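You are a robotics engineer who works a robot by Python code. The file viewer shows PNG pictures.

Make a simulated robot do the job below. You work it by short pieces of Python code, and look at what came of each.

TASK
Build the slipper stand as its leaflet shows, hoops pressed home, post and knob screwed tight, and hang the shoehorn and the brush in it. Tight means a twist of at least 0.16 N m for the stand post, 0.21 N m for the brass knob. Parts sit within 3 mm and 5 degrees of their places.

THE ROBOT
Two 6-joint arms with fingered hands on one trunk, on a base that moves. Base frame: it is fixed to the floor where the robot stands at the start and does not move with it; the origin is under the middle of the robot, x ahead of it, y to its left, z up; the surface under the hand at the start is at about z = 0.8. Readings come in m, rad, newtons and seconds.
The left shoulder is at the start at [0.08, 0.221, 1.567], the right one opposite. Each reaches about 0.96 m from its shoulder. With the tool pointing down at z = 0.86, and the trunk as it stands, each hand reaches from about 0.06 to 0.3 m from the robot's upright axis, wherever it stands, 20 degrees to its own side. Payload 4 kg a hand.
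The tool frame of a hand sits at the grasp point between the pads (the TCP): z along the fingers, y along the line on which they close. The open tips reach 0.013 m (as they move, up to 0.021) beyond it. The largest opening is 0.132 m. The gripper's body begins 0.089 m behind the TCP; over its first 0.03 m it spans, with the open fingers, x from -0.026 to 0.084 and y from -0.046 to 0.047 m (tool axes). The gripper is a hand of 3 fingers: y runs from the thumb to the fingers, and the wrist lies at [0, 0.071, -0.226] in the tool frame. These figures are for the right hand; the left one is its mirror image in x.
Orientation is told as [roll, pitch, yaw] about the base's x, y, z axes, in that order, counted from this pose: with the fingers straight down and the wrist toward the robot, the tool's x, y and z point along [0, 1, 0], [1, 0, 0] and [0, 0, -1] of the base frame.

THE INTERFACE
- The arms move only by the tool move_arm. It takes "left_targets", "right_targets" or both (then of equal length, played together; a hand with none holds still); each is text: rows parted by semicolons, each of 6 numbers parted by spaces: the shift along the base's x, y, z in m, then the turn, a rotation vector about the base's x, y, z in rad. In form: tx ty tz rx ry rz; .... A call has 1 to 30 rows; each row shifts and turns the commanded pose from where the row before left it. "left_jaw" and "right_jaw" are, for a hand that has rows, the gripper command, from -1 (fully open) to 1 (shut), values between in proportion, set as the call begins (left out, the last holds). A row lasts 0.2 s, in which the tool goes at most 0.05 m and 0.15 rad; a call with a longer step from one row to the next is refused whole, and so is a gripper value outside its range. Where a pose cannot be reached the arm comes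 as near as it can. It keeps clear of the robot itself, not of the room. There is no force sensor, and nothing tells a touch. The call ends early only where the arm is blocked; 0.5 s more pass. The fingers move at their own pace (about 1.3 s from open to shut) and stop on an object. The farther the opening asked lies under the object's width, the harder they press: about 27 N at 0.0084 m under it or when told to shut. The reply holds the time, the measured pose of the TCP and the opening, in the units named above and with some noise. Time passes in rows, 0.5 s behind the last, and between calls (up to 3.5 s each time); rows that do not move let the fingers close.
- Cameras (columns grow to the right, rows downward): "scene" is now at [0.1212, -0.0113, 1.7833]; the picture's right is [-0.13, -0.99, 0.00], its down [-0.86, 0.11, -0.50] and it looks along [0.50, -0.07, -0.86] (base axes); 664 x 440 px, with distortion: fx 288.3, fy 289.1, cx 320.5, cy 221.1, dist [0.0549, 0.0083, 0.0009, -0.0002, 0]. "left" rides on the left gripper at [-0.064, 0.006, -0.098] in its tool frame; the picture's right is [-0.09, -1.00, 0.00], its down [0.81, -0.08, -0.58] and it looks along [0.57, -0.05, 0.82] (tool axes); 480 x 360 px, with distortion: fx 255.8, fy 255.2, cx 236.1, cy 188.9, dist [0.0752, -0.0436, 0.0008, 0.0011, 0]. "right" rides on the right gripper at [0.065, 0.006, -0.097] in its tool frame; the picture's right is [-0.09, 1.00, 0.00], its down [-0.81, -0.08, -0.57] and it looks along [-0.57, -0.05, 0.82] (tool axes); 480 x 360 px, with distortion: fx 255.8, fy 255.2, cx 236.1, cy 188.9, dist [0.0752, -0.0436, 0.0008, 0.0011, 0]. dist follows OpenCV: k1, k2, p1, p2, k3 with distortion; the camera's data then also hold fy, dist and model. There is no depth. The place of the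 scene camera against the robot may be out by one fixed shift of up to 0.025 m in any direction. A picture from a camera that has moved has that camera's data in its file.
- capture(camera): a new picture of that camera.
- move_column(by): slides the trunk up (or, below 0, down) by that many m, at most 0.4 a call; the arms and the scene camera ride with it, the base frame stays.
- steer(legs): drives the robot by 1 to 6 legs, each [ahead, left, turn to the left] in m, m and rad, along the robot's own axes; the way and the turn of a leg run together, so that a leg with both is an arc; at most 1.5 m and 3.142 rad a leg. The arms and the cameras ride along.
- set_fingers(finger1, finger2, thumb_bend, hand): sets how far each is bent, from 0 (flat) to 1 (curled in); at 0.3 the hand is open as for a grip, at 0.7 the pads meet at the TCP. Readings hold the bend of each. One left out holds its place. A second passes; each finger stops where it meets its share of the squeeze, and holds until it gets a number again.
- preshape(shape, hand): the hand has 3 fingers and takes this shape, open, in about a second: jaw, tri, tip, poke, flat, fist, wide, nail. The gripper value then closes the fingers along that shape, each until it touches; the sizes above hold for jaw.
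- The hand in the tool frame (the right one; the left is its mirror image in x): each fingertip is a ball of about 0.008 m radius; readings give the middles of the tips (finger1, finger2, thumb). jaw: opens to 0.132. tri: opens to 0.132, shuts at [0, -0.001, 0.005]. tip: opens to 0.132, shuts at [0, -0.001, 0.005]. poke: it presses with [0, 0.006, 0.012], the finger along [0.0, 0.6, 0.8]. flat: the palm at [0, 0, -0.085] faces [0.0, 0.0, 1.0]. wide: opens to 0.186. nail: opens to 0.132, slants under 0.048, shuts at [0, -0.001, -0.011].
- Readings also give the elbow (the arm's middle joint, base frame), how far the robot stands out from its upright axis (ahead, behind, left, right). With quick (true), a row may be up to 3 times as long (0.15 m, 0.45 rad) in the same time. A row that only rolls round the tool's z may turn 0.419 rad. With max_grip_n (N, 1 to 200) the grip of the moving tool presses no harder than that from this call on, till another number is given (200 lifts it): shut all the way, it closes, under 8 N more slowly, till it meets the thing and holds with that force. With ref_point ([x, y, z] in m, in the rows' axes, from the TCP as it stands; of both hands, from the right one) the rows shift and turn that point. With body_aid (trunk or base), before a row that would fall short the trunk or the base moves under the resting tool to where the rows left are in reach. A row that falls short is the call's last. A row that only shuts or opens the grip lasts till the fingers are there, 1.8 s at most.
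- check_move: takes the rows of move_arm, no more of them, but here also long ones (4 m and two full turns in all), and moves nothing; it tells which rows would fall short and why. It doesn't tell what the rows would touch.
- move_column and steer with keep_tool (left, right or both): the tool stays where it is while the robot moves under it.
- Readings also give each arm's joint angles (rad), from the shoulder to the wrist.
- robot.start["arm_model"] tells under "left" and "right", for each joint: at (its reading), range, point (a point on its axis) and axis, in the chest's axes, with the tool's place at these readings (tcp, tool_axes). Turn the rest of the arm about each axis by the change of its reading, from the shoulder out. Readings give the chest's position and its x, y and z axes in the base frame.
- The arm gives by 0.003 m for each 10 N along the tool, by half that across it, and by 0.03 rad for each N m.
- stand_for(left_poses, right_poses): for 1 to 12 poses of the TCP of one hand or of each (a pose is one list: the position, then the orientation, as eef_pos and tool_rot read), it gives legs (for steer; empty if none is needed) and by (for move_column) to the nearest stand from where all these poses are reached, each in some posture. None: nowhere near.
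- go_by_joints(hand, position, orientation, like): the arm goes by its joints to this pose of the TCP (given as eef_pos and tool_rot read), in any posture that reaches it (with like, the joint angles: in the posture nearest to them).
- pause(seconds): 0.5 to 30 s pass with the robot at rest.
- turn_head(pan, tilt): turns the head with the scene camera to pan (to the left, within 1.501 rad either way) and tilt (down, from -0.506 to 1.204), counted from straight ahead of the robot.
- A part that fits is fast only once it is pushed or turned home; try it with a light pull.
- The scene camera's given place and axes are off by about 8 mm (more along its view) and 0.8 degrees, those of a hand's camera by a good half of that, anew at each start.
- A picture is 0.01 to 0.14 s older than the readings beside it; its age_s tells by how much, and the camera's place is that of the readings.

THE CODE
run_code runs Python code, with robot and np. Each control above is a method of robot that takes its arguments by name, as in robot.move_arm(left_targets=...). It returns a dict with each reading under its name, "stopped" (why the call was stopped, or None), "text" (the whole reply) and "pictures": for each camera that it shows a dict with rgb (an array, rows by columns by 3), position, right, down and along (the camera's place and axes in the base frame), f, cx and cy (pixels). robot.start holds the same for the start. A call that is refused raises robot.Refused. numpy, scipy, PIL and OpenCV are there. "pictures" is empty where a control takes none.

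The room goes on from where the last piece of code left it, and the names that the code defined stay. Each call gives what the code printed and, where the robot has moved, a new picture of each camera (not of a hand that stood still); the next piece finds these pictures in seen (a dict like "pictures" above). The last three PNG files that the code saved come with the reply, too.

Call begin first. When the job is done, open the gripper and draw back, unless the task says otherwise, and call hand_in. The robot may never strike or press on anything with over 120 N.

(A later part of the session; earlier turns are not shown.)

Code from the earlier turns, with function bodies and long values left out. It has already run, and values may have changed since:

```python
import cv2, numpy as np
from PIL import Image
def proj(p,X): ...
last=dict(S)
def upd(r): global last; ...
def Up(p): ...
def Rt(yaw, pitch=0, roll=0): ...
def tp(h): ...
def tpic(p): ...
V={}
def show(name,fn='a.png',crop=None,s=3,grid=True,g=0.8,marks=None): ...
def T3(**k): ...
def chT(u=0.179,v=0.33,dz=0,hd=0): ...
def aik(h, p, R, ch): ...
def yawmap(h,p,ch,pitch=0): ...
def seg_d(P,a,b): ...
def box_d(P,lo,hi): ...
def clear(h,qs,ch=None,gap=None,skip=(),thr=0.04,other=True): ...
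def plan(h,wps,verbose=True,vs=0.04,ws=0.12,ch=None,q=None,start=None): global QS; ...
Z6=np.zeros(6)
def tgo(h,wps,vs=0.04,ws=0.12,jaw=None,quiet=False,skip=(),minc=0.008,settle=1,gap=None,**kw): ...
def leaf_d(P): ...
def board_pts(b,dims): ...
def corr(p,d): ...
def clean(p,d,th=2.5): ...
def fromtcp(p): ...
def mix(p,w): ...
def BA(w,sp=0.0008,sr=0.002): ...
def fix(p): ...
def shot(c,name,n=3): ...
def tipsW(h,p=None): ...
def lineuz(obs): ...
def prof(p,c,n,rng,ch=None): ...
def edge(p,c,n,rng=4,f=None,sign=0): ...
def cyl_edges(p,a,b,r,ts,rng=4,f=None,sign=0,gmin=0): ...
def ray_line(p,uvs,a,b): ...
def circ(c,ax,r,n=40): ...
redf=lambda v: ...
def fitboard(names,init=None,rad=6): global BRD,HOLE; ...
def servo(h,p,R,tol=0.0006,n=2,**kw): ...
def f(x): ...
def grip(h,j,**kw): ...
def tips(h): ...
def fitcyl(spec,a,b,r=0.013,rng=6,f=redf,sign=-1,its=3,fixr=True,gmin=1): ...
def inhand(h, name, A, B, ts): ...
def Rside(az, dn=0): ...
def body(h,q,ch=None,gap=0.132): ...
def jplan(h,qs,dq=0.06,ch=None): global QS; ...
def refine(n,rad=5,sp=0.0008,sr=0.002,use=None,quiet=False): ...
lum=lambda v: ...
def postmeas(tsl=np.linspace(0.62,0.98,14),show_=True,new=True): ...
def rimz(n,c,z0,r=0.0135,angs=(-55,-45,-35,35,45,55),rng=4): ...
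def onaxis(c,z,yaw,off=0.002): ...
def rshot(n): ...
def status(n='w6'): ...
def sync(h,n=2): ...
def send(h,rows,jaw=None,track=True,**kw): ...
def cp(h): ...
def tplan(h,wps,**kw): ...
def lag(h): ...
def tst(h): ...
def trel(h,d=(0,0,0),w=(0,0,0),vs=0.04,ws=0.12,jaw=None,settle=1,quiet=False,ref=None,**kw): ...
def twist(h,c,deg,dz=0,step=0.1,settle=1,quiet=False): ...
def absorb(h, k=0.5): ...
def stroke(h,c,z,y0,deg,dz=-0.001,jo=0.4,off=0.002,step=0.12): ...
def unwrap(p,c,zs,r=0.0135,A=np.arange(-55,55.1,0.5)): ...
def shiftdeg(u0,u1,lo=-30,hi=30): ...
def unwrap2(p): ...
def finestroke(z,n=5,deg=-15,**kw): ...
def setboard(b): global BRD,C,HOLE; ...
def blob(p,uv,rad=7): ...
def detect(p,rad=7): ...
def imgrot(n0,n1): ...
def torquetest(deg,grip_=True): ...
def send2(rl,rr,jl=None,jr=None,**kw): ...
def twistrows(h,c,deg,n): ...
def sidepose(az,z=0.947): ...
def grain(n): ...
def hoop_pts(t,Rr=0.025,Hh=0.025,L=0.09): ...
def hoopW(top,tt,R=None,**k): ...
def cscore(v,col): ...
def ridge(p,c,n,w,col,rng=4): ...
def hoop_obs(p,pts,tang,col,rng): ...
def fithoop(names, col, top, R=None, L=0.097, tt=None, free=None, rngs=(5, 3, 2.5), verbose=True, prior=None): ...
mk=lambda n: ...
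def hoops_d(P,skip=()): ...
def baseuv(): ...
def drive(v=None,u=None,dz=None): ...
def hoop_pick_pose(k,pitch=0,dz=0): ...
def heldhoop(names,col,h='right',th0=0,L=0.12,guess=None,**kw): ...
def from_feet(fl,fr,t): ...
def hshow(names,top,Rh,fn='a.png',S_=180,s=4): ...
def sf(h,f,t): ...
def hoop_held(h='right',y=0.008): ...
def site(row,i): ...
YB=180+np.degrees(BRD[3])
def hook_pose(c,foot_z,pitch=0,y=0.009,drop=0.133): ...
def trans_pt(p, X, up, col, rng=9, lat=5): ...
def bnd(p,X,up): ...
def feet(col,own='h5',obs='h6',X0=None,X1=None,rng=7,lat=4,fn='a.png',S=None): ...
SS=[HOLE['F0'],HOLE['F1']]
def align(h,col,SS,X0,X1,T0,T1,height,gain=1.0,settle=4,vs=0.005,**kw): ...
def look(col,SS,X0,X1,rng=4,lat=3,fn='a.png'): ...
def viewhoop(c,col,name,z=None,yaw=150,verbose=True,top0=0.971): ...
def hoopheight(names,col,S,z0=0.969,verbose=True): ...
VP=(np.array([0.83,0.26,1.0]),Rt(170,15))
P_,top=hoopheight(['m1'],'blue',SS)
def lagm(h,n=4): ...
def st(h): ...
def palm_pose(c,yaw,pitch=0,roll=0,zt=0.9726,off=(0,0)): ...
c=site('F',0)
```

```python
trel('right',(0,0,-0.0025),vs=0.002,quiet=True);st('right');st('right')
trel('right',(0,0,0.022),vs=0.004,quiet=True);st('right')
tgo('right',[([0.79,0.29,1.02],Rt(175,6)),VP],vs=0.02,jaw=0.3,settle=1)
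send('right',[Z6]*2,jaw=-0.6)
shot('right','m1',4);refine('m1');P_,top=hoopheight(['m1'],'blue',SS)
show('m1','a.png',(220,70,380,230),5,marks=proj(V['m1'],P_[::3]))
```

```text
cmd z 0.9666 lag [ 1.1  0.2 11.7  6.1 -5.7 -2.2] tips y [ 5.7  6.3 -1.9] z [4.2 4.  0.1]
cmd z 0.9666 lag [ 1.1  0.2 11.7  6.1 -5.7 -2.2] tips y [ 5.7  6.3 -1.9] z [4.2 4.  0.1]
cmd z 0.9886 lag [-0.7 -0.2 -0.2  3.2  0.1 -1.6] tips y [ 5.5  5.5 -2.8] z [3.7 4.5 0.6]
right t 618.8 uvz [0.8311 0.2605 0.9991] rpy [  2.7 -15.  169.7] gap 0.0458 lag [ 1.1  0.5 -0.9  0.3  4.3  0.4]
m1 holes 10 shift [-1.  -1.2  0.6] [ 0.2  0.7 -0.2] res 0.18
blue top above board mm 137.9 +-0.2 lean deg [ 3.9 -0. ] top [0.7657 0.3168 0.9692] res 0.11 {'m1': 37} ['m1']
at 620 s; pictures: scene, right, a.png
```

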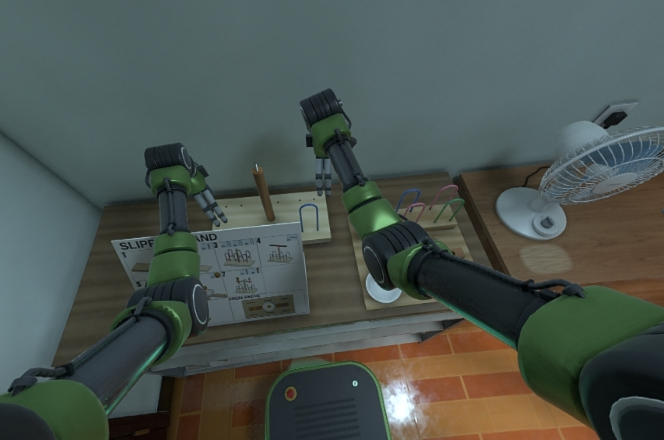

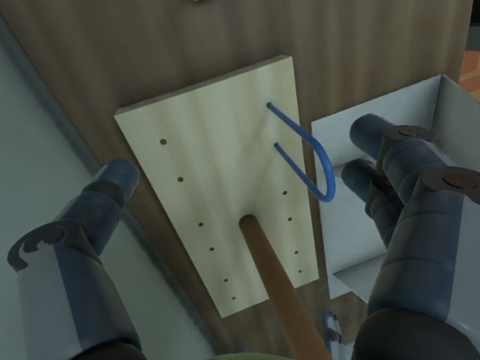

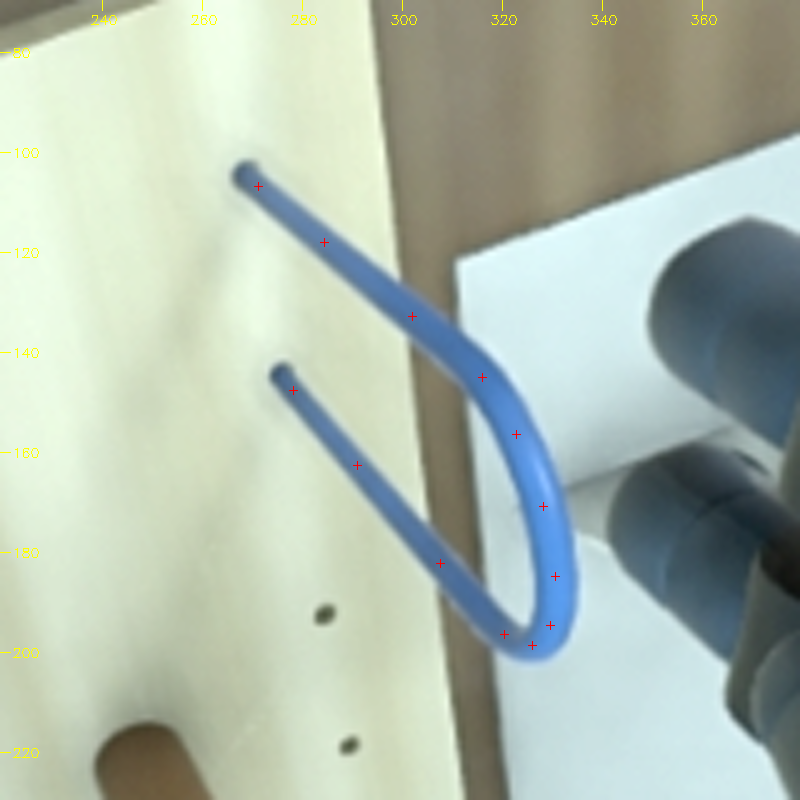

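```python
print(list(V.keys()))
for k,p in V.items():
    try: print(k,p.get('cam'),np.round(p['position'],2),np.round(p['along'],2))
    except Exception as e: print(k,e)
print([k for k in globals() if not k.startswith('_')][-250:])
import os;print(os.listdir('.'))
```

```text
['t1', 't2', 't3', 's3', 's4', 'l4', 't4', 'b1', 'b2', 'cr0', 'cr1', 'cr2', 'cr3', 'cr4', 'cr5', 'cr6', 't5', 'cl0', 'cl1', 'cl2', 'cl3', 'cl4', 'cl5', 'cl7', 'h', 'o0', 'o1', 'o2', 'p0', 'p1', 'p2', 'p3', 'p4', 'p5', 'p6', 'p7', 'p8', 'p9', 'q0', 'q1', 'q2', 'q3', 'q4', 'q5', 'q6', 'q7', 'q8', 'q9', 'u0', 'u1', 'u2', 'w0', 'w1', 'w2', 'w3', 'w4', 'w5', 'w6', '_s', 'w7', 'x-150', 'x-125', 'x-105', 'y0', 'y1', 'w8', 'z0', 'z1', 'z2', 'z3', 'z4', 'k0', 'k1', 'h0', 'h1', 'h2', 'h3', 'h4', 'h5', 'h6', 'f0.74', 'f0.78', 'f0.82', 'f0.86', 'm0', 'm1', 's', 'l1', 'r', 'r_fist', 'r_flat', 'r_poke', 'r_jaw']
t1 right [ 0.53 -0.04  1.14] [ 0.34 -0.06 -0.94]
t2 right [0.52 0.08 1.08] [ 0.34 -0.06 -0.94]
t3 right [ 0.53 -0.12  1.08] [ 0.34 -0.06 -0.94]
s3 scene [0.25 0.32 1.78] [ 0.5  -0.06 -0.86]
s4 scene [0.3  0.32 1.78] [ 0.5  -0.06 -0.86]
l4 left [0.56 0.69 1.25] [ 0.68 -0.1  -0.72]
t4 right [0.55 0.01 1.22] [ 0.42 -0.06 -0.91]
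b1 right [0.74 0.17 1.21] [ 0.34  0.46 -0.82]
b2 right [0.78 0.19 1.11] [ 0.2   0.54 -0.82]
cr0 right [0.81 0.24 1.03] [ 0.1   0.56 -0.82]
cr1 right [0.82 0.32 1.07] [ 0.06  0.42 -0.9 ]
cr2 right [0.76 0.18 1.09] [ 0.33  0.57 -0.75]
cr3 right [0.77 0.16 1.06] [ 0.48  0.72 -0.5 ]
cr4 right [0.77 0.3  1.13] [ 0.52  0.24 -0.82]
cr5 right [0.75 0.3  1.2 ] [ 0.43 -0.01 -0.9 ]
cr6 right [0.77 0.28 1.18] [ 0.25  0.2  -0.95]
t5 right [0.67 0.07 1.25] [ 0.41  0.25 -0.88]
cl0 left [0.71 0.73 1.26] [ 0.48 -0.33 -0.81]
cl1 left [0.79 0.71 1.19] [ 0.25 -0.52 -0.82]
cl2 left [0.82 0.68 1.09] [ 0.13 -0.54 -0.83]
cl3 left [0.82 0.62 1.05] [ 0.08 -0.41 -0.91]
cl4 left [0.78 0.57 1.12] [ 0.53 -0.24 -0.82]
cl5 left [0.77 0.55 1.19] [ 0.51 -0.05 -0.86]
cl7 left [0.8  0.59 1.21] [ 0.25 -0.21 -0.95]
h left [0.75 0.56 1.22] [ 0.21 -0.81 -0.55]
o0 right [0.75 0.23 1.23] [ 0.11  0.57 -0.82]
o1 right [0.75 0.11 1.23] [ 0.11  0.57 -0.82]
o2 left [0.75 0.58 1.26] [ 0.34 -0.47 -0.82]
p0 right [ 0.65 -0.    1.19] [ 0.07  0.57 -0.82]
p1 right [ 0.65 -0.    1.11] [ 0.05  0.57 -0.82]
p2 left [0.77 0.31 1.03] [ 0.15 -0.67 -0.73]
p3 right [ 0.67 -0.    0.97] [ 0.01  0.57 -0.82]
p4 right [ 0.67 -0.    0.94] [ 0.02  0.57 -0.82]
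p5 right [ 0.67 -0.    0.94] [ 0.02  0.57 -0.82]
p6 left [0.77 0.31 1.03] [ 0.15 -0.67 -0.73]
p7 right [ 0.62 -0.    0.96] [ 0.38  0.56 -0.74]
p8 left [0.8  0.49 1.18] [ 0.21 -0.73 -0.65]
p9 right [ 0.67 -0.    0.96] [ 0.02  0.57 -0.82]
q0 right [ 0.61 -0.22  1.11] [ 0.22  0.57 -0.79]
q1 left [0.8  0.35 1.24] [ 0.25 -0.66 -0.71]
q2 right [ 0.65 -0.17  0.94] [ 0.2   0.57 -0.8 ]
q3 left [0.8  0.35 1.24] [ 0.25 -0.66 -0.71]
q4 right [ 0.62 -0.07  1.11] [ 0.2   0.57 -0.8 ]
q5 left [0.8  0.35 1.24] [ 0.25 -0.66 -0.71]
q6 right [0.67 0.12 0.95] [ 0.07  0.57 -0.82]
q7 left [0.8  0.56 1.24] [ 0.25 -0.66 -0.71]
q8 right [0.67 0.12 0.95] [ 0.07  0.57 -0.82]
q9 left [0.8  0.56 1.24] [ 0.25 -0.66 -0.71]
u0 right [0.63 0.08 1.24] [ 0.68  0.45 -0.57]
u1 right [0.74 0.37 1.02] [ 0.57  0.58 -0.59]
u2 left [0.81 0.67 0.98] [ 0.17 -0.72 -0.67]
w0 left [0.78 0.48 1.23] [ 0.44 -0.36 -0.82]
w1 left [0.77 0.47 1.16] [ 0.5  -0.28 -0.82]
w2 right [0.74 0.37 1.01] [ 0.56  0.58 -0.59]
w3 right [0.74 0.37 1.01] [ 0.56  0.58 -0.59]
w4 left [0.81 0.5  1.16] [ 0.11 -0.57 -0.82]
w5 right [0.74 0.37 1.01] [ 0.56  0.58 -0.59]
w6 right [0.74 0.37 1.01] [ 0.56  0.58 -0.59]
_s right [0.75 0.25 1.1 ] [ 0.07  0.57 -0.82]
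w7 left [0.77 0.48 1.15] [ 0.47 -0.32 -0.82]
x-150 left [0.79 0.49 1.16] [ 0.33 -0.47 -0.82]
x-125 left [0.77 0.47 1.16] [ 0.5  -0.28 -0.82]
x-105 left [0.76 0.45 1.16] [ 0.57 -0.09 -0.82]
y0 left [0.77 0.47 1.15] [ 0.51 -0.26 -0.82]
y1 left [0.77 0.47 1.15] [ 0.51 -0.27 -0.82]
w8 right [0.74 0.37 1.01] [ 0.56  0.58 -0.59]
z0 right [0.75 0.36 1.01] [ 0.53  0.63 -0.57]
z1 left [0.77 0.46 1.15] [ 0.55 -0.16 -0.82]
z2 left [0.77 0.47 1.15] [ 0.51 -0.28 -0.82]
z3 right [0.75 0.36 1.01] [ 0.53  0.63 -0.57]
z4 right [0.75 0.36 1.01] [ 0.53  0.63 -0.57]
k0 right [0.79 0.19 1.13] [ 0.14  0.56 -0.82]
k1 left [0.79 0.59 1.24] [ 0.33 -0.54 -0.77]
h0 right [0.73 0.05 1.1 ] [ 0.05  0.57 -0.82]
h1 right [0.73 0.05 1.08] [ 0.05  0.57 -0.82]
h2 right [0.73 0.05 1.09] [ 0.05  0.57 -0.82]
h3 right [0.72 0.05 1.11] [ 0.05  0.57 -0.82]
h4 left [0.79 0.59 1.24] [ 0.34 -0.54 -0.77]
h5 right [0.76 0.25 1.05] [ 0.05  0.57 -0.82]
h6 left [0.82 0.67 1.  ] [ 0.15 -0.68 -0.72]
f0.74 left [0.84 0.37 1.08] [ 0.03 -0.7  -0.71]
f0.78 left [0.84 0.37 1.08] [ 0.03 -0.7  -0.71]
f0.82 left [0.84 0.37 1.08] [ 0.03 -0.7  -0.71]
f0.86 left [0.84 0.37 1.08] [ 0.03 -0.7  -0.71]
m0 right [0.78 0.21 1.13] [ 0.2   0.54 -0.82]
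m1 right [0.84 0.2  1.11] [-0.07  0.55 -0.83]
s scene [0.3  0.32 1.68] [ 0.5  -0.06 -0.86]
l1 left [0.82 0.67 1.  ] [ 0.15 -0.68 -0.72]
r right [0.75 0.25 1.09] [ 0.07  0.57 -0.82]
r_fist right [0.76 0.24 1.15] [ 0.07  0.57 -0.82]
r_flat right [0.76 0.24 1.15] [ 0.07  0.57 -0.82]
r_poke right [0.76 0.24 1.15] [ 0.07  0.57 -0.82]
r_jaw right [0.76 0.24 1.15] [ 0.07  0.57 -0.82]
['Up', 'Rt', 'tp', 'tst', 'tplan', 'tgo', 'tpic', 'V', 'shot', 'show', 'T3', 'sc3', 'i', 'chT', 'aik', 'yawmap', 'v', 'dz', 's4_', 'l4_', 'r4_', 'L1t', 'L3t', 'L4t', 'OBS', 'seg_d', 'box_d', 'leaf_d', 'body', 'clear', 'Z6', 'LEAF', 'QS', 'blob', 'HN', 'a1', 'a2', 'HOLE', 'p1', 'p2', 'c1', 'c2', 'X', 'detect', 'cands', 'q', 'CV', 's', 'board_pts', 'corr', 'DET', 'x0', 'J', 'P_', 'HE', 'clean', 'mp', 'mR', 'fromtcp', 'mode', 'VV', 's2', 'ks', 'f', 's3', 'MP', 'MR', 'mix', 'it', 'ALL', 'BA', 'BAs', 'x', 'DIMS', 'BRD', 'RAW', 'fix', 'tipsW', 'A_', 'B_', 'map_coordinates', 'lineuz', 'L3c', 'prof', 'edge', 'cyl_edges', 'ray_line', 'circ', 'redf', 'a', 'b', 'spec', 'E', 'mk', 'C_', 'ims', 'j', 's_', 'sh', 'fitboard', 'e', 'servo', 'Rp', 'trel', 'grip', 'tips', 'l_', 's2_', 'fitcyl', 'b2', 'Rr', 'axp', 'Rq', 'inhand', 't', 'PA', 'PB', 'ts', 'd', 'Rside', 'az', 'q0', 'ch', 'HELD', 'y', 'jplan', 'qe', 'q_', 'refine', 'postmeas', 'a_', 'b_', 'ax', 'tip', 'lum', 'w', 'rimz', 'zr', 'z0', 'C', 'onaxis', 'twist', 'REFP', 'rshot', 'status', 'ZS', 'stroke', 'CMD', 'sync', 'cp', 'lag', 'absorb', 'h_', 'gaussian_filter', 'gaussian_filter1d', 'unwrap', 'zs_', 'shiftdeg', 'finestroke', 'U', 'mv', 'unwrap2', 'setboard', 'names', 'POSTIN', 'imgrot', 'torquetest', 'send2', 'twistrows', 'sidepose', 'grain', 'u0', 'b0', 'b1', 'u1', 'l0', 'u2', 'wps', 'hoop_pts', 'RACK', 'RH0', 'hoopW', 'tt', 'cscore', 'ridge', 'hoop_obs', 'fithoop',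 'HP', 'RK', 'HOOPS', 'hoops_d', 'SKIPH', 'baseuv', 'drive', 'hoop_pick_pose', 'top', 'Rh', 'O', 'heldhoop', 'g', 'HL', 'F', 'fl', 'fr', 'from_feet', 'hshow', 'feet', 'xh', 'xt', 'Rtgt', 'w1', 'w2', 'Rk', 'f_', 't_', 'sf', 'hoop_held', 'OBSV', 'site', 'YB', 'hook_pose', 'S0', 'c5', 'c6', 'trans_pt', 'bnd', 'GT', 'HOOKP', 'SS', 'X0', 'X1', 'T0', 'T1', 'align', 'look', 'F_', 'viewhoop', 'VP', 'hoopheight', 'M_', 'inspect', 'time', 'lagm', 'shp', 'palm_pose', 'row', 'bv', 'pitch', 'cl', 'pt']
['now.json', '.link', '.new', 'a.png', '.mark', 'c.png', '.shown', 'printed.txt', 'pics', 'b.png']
at 620 s; pictures: none, as the robot has not moved
```

```python
show('l4','a.png',None,2)
show('h4','b.png',None,2)
show('s4','c.png',(100,210,340,350),5)
```

```text
at 620 s; pictures: a.png, b.png, c.png
```

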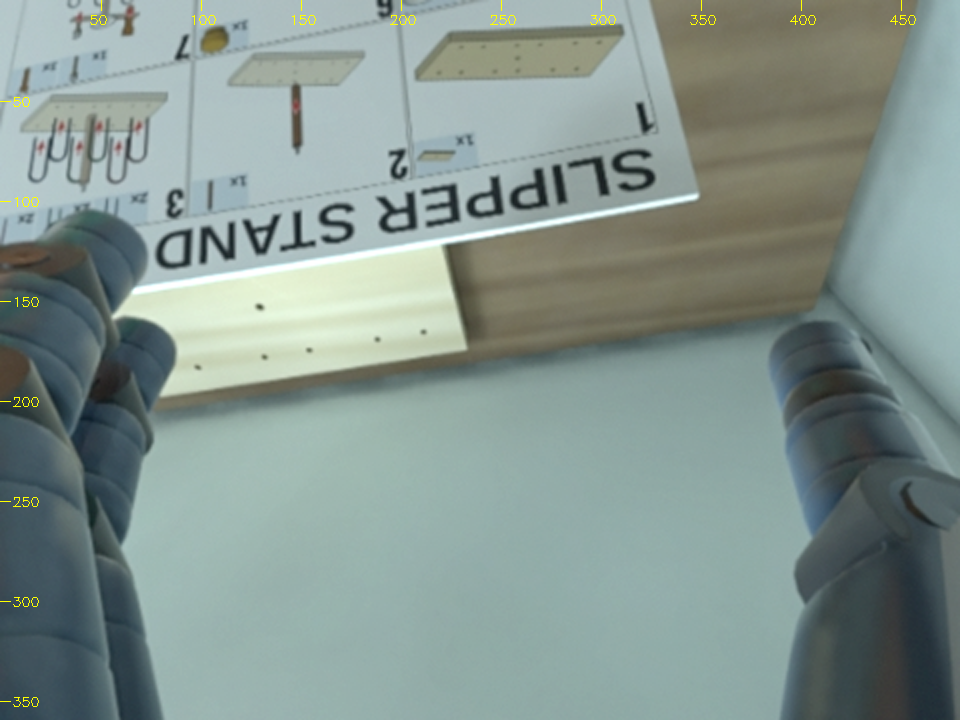

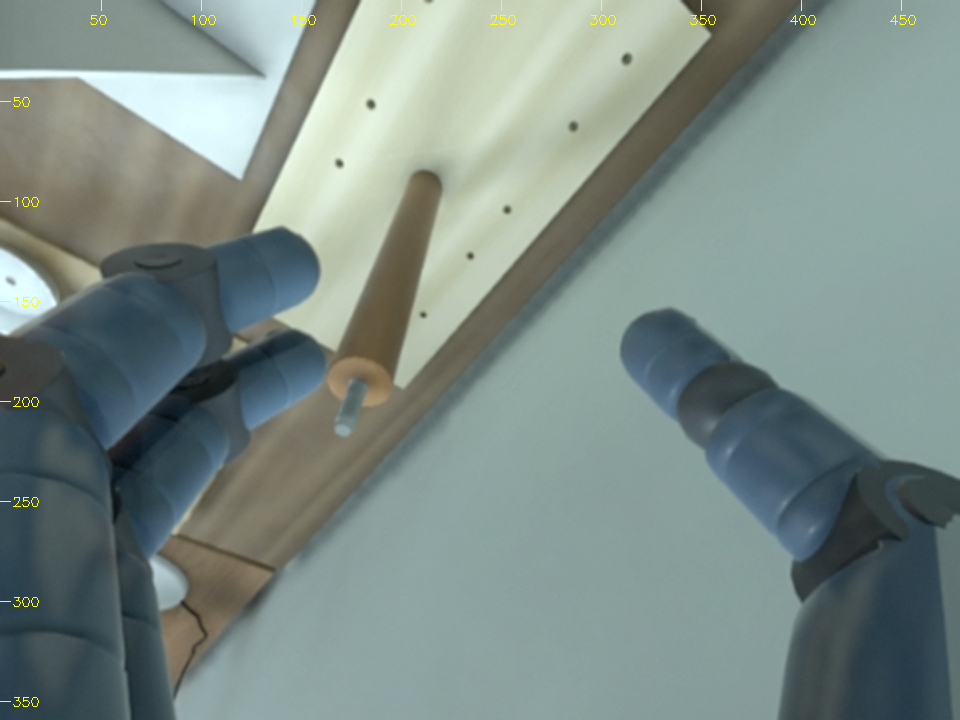

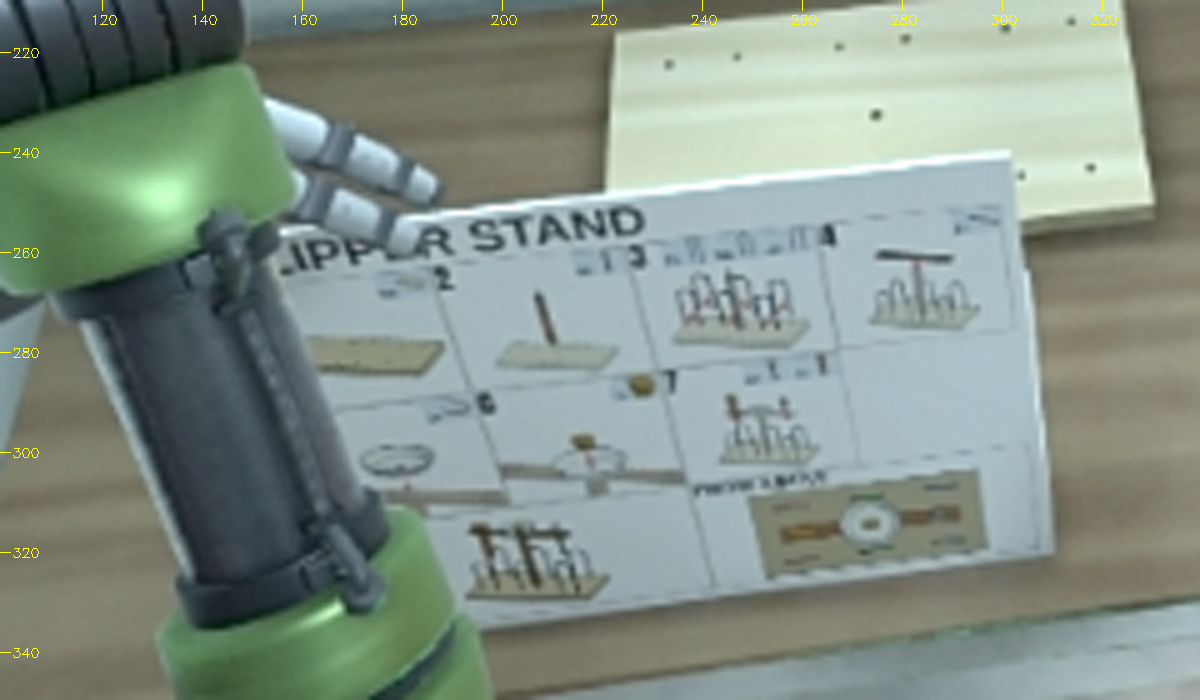

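```python
tgo('right',[([0.79,0.30,1.02],Rt(175,6)),([0.765,c[1],1.0],Rt(YB))],vs=0.02,jaw=0.6,settle=3)
tgo('right',[([0.765,c[1],0.938],Rt(YB))],vs=0.012,settle=3)
sf('right',0.74,0.66);sf('right',0.78,0.65)
st('right')
shot('left','pl0',4);shot('right','pr0',3)
ims=[show('pl0',None,(60,210,140,330),5)]
for i in range(4):
    trel('right',(0,0,0.003),vs=0.002,quiet=True);L,T=st('right')
    shot('left','pl1',4);ims.append(show('pl1',None,(60,210,140,330),5))
    if L[2]<-1.8: break
Image.fromarray(np.hstack(ims)).save('a.png')
shot('right','pr1',3)
Image.fromarray(np.hstack([show('pr0',None,(200,40,320,240),4),show('pr1',None,(200,40,320,240),4)])).save('b.png')
```

```text
near {'leaf': (np.float64(0.036), 'finger', 5)}
right t 622.3 uvz [0.764  0.3177 1.0003] rpy [  0.   -0.2 178.7] gap 0.0247 lag [-1.   0.6  0.3  0.1  3.  -3.1]
right t 624.1 uvz [0.7638 0.3179 0.9387] rpy [  0.   -0.2 178.7] gap 0.0253 lag [-1.2  0.9  0.7  0.1  3.  -3.1]
  tips [[0.0121, 0.0012, 0.0011], [-0.0113, 0.0, 0.0009], [0.0, -0.016, 0.0044]] [0.74, 0.74, 0.66] 0.006
  tips [[0.0121, -0.0048, -0.0054], [-0.0118, -0.0047, -0.0051], [0.0, -0.0171, 0.0044]] [0.78, 0.78, 0.65] 0.0041
cmd z 0.9380 lag [-0.6  1.4  0.8 -0.8  3.7 -2.4] tips y [ -4.8  -4.7 -17.1] z [-5.4 -5.1  4.4]
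cmd z 0.9410 lag [-0.4  0.3 -0.3 -1.5  4.6 -3.2] tips y [ -4.8  -4.7 -17.1] z [-5.4 -5.1  4.4]
cmd z 0.9440 lag [-0.8  1.7 -0.1 -0.8  2.9 -2.6] tips y [ -3.2  -3.9 -17.1] z [-5.7 -4.   4.4]
cmd z 0.9470 lag [-0.8 -0.1 -0.6 -0.8  3.4 -3.8] tips y [ -6.   -4.4 -17.1] z [-3.1 -8.   4.4]
cmd z 0.9500 lag [ 0.1  0.5 -0.6 -2.8  3.3 -3.6] tips y [ -6.   -4.4 -17.1] z [-3.1 -8.   4.4]
at 632 s; pictures: scene, right, a.png, b.png
```

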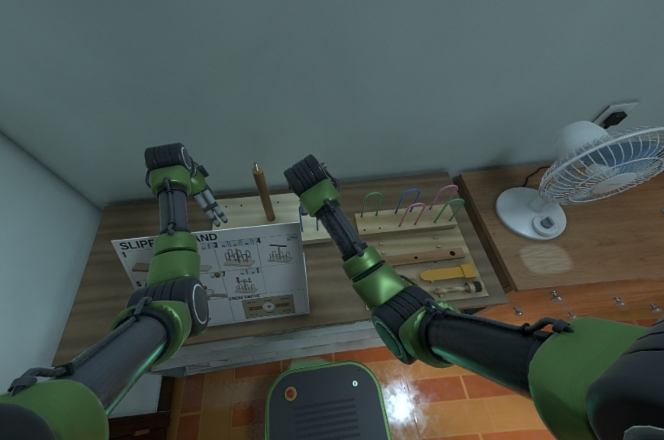

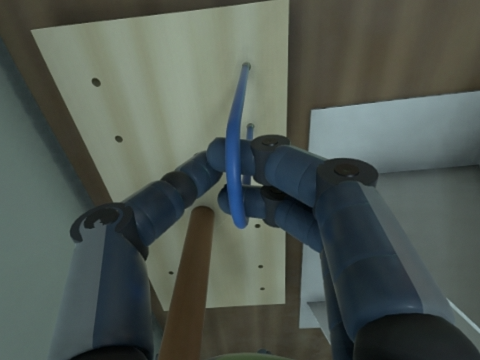

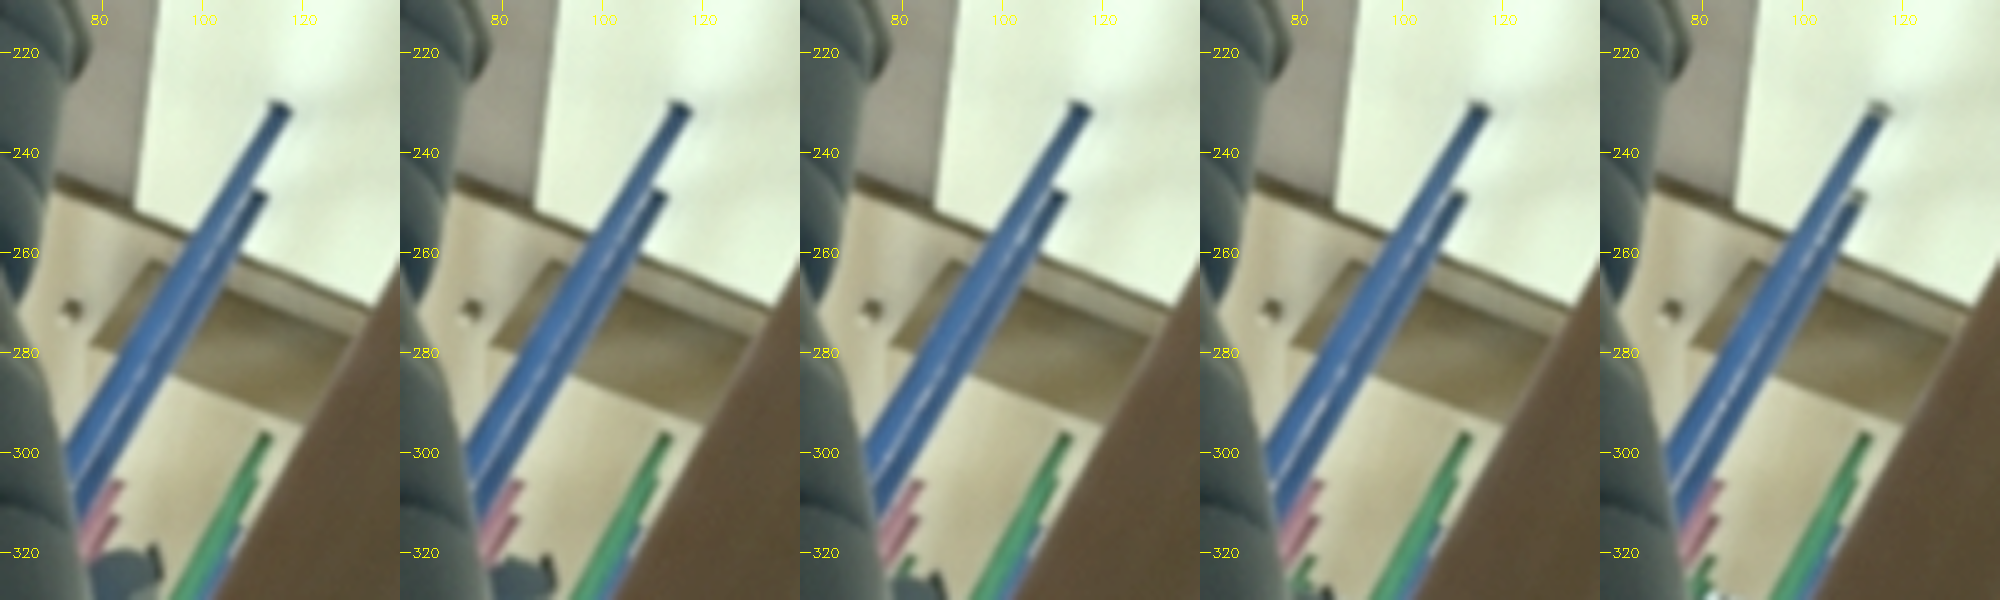

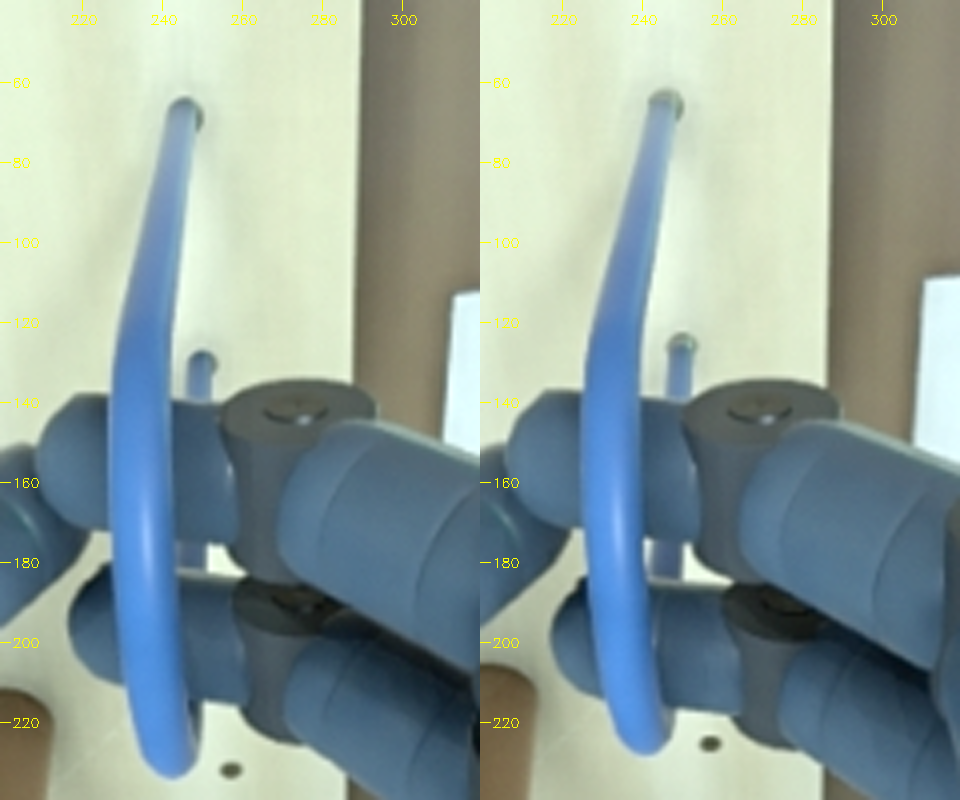

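```python
trel('right',(0,0,-0.012),vs=0.004,quiet=True)
sf('right',0.72,0.62);sf('right',0.62,0.6)
tgo('right',[([0.762,c[1],0.985],Rt(YB))],vs=0.012,jaw=0.55,quiet=True)
tgo('right',[([c[0],c[1],0.9751],Rt(YB))],vs=0.01,settle=3)
def st(h,pr=True):
    send(h,[Z6]);L=lagm(h,1);T=np.array(last[h+'_fingertips'])*1000;z=cp(h)[0][2]
    if pr: print('cmd z %.4f meas %.4f'%(z,z+L[2]/1000),'lag',L,'tips y',T[:,1].round(1),'z',T[:,2].round(1))
    return L,T
send('right',[Z6],jaw=1,max_grip_n=200);st('right')
trel('right',(0,0,-0.006),vs=0.002,quiet=True);st('right')
for i in range(4):
    trel('right',(0,0,-0.002),vs=0.002,quiet=True);L,T=st('right')
    if T[:2,1].mean()-T[2,1]>13: break
shot('right','r',3);show('r','a.png',(140,20,340,220),4,marks=proj(V['r'],list(SS)))
```

```text
tips [[0.0124, 0.0033, 0.0025], [-0.0119, 0.0044, 0.0028], [0.0004, -0.0218, 0.0036]] [0.72, 0.72, 0.62] 0.0139
  tips [[0.0125, 0.0214, 0.0052], [-0.0118, 0.0208, 0.0055], [-0.0001, -0.0257, 0.0034]] [0.62, 0.62, 0.6] 0.0334
right t 638.2 uvz [0.7552 0.3171 0.9759] rpy [  0.   -0.2 178.7] gap 0.0294 lag [-0.9  0.   0.8  0.1  3.  -3.1]
cmd z 0.9751 meas 0.9788 lag [ 0.4  0.2  3.7 -1.5  1.6 -2.3] tips y [ 6.   7.3 -1.7] z [ 4.5  4.4 -0.2]
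cmd z 0.9691 meas 0.9783 lag [ 1.4  0.7  9.2 -1.5 -1.8 -2.9] tips y [ 6.9  7.3 -1.7] z [ 4.5  4.4 -0.2]
cmd z 0.9671 meas 0.9783 lag [ 1.3  0.7 11.2 -0.3 -3.9 -1.3] tips y [ 6.9  7.3 -1.7] z [ 4.5  4.4 -0.2]
cmd z 0.9651 meas 0.9791 lag [ 1.8 -0.1 14.   0.3 -4.9 -1.8] tips y [ 6.9  7.3 -1.7] z [ 4.5  4.4 -0.2]
cmd z 0.9631 meas 0.9790 lag [ 1.8 -0.1 15.9  0.3 -5.7 -2.9] tips y [ 6.9  7.3 -1.7] z [ 4.5  4.4 -0.2]
cmd z 0.9611 meas 0.9780 lag [ 2.  -0.3 16.9  0.4 -6.1 -2.9] tips y [ 6.9  7.3 -1.7] z [ 4.5  4.4 -0.2]
at 646 s; pictures: scene, right, a.png
```

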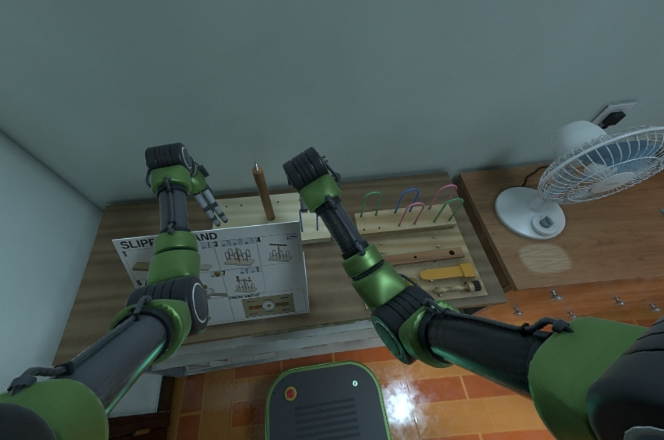

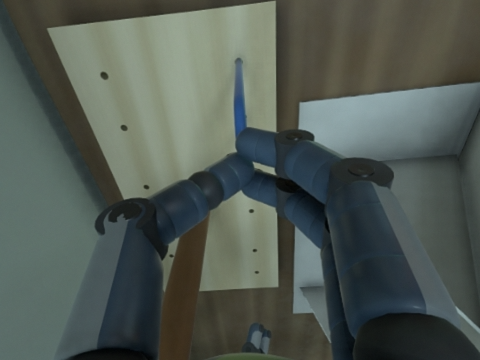

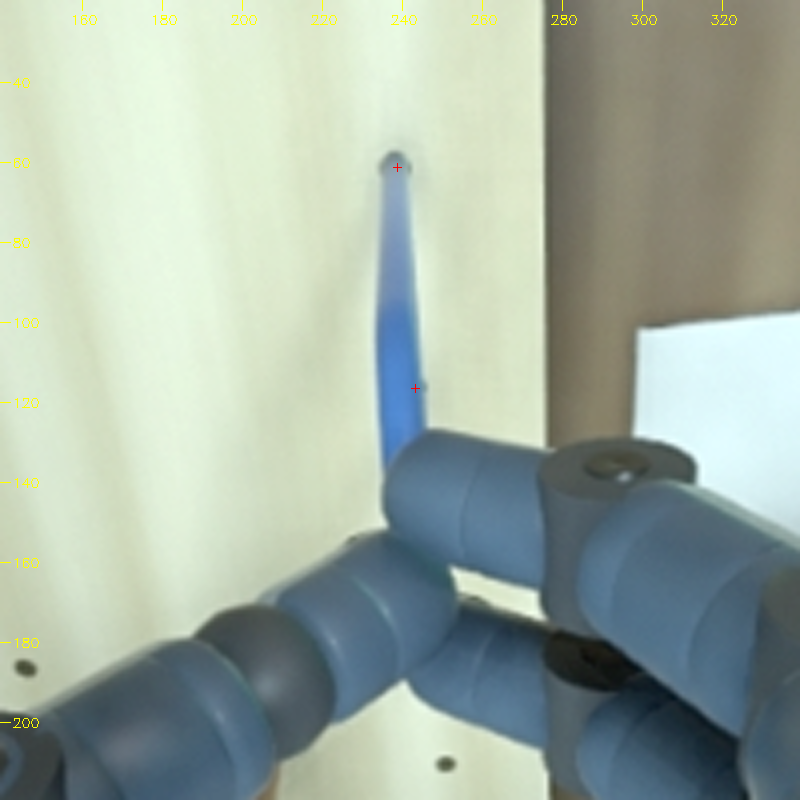

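```python
trel('right',(0,0,0.034),vs=0.005,quiet=True);st('right')
shot('right','r0',3)
tgo('right',[([0.765,0.305,1.03],Rt(YB))],vs=0.02,quiet=True)
tgo('right',[([0.81,0.27,1.02],Rt(175,10)),VP],vs=0.02,jaw=0.3,settle=1)
send('right',[Z6]*2,jaw=-0.6)
shot('right','m1',4);refine('m1');P_,top=hoopheight(['m1'],'blue',SS)
show('m1','a.png',(220,70,380,230),5,marks=proj(V['m1'],P_[::3]))
show('r0','b.png',(140,20,340,220),4)
```

```text
cmd z 0.9951 meas 0.9954 lag [-0.4  0.5  0.3 -1.4  3.9 -4.5] tips y [2.3 3.5 0.9] z [ 3.3  3.5 -1.5]
right t 650.2 uvz [0.8299 0.2602 1.0004] rpy [  2.6 -14.7 169.5] gap 0.045 lag [-0.1  0.2  0.4  1.1 -2.  -3.1]
m1 holes 10 shift [ 0.3  0.2 -0.4] [0.4 1.7 0.1] res 1.03
blue top above board mm 138.8 +-0.2 lean deg [ 0.3 -0. ] top [0.7566 0.3169 0.9704] res 0.15 {'m1': 36} ['m1']
at 651 s; pictures: scene, right, a.png, b.png
```

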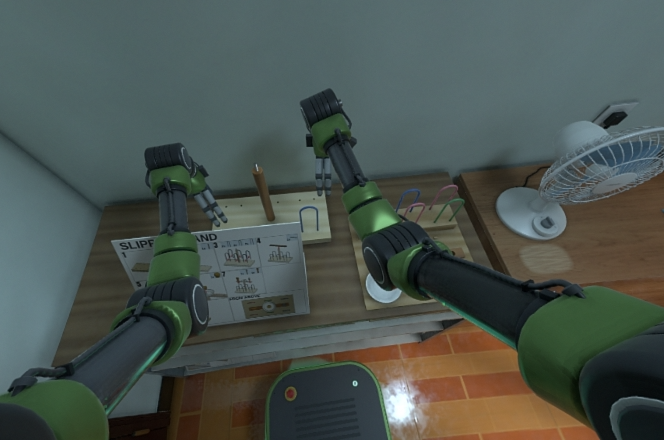

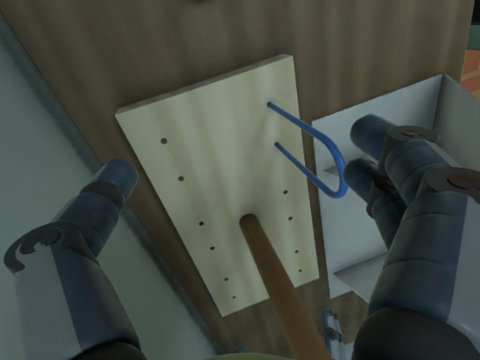

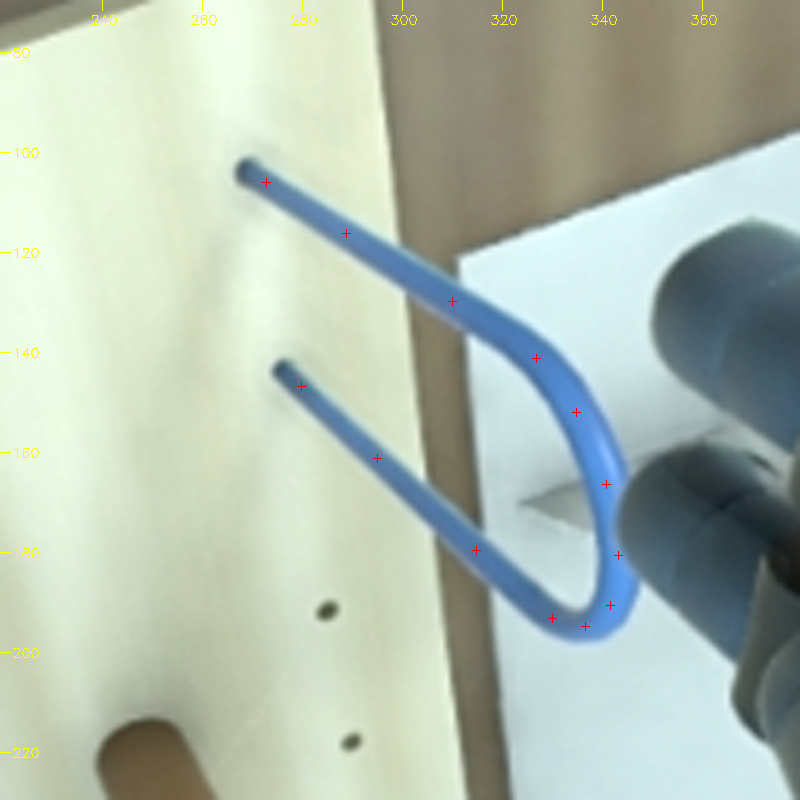

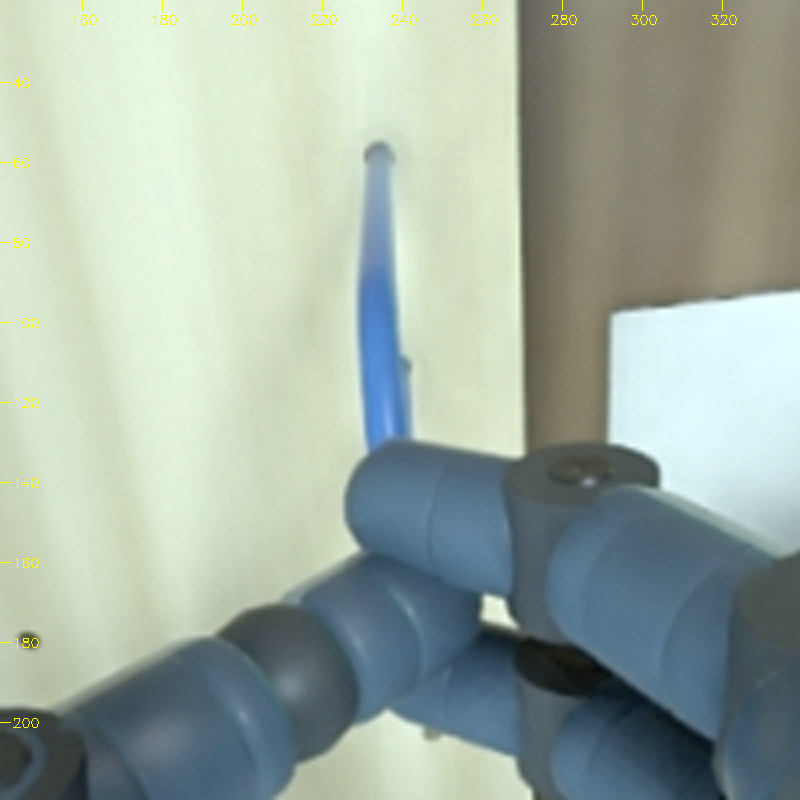

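```python
tgo('right',[([0.79,0.30,1.02],Rt(175,6)),([0.761,c[1],1.0],Rt(YB))],vs=0.02,jaw=0.6,settle=3,quiet=True)
tgo('right',[([0.761,c[1],0.96],Rt(YB)),([0.763,c[1],0.938],Rt(YB))],vs=0.012,settle=3)
shot('right','pr00',3)
sf('right',0.74,0.66);sf('right',0.78,0.65)
st('right')
shot('left','pl0',4);shot('right','pr0',3)
ims=[show('pl0',None,(60,210,140,330),5)]
trel('right',(0,0,0.003),vs=0.002,quiet=True)
for i in range(4):
    trel('right',(0,0,0.003),vs=0.002,quiet=True);L,T=st('right')
    shot('left','pl1',4);ims.append(show('pl1',None,(60,210,140,330),5))
    if L[2]<-1.8: break
Image.fromarray(np.hstack(ims)).save('a.png')
shot('right','pr1',3)
Image.fromarray(np.hstack([show(n,None,(200,40,320,240),4) for n in('pr00','pr0','pr1')])).save('b.png')
```

```text
near {'leaf': (np.float64(0.039), 'wrist', 5)}
right t 655.4 uvz [0.762  0.3164 0.9377] rpy [ -0.1   0.2 178.7] gap 0.0269 lag [-1.  -0.6 -0.3  2.  -3.  -2.1]
  tips [[0.0118, 0.0013, 0.0007], [-0.0115, 0.0006, 0.0013], [0.0004, -0.0168, 0.0034]] [0.74, 0.74, 0.66] 0.0057
  tips [[0.0122, -0.005, -0.0047], [-0.0122, -0.0052, -0.0056], [0.0, -0.0185, 0.0041]] [0.78, 0.78, 0.65] 0.0043
cmd z 0.9380 meas 0.9385 lag [-1.1  0.2  0.5  2.4 -4.  -1.5] tips y [ -5.   -5.2 -18.5] z [-4.7 -5.6  4.1]
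cmd z 0.9440 meas 0.9427 lag [-0.8 -0.3 -1.3  1.2 -2.6 -1.9] tips y [ -5.4  -5.3 -18.5] z [-5.6 -6.2  4.1]
cmd z 0.9470 meas 0.9465 lag [-0.6  0.2 -0.5  1.7 -3.6 -1.9] tips y [ -6.1  -6.4 -18.5] z [-6.7 -6.8  4.1]
cmd z 0.9500 meas 0.9511 lag [-0.2  0.5  1.1  1.1 -2.8 -2.1] tips y [ -6.1  -6.4 -18.5] z [-6.7 -6.8  4.1]
cmd z 0.9530 meas 0.9533 lag [ 0.2 -0.4  0.3  1.6 -2.6 -1.8] tips y [ -6.1  -6.4 -18.5] z [-6.7 -6.8  4.1]
at 664 s; pictures: scene, right, a.png, b.png
```

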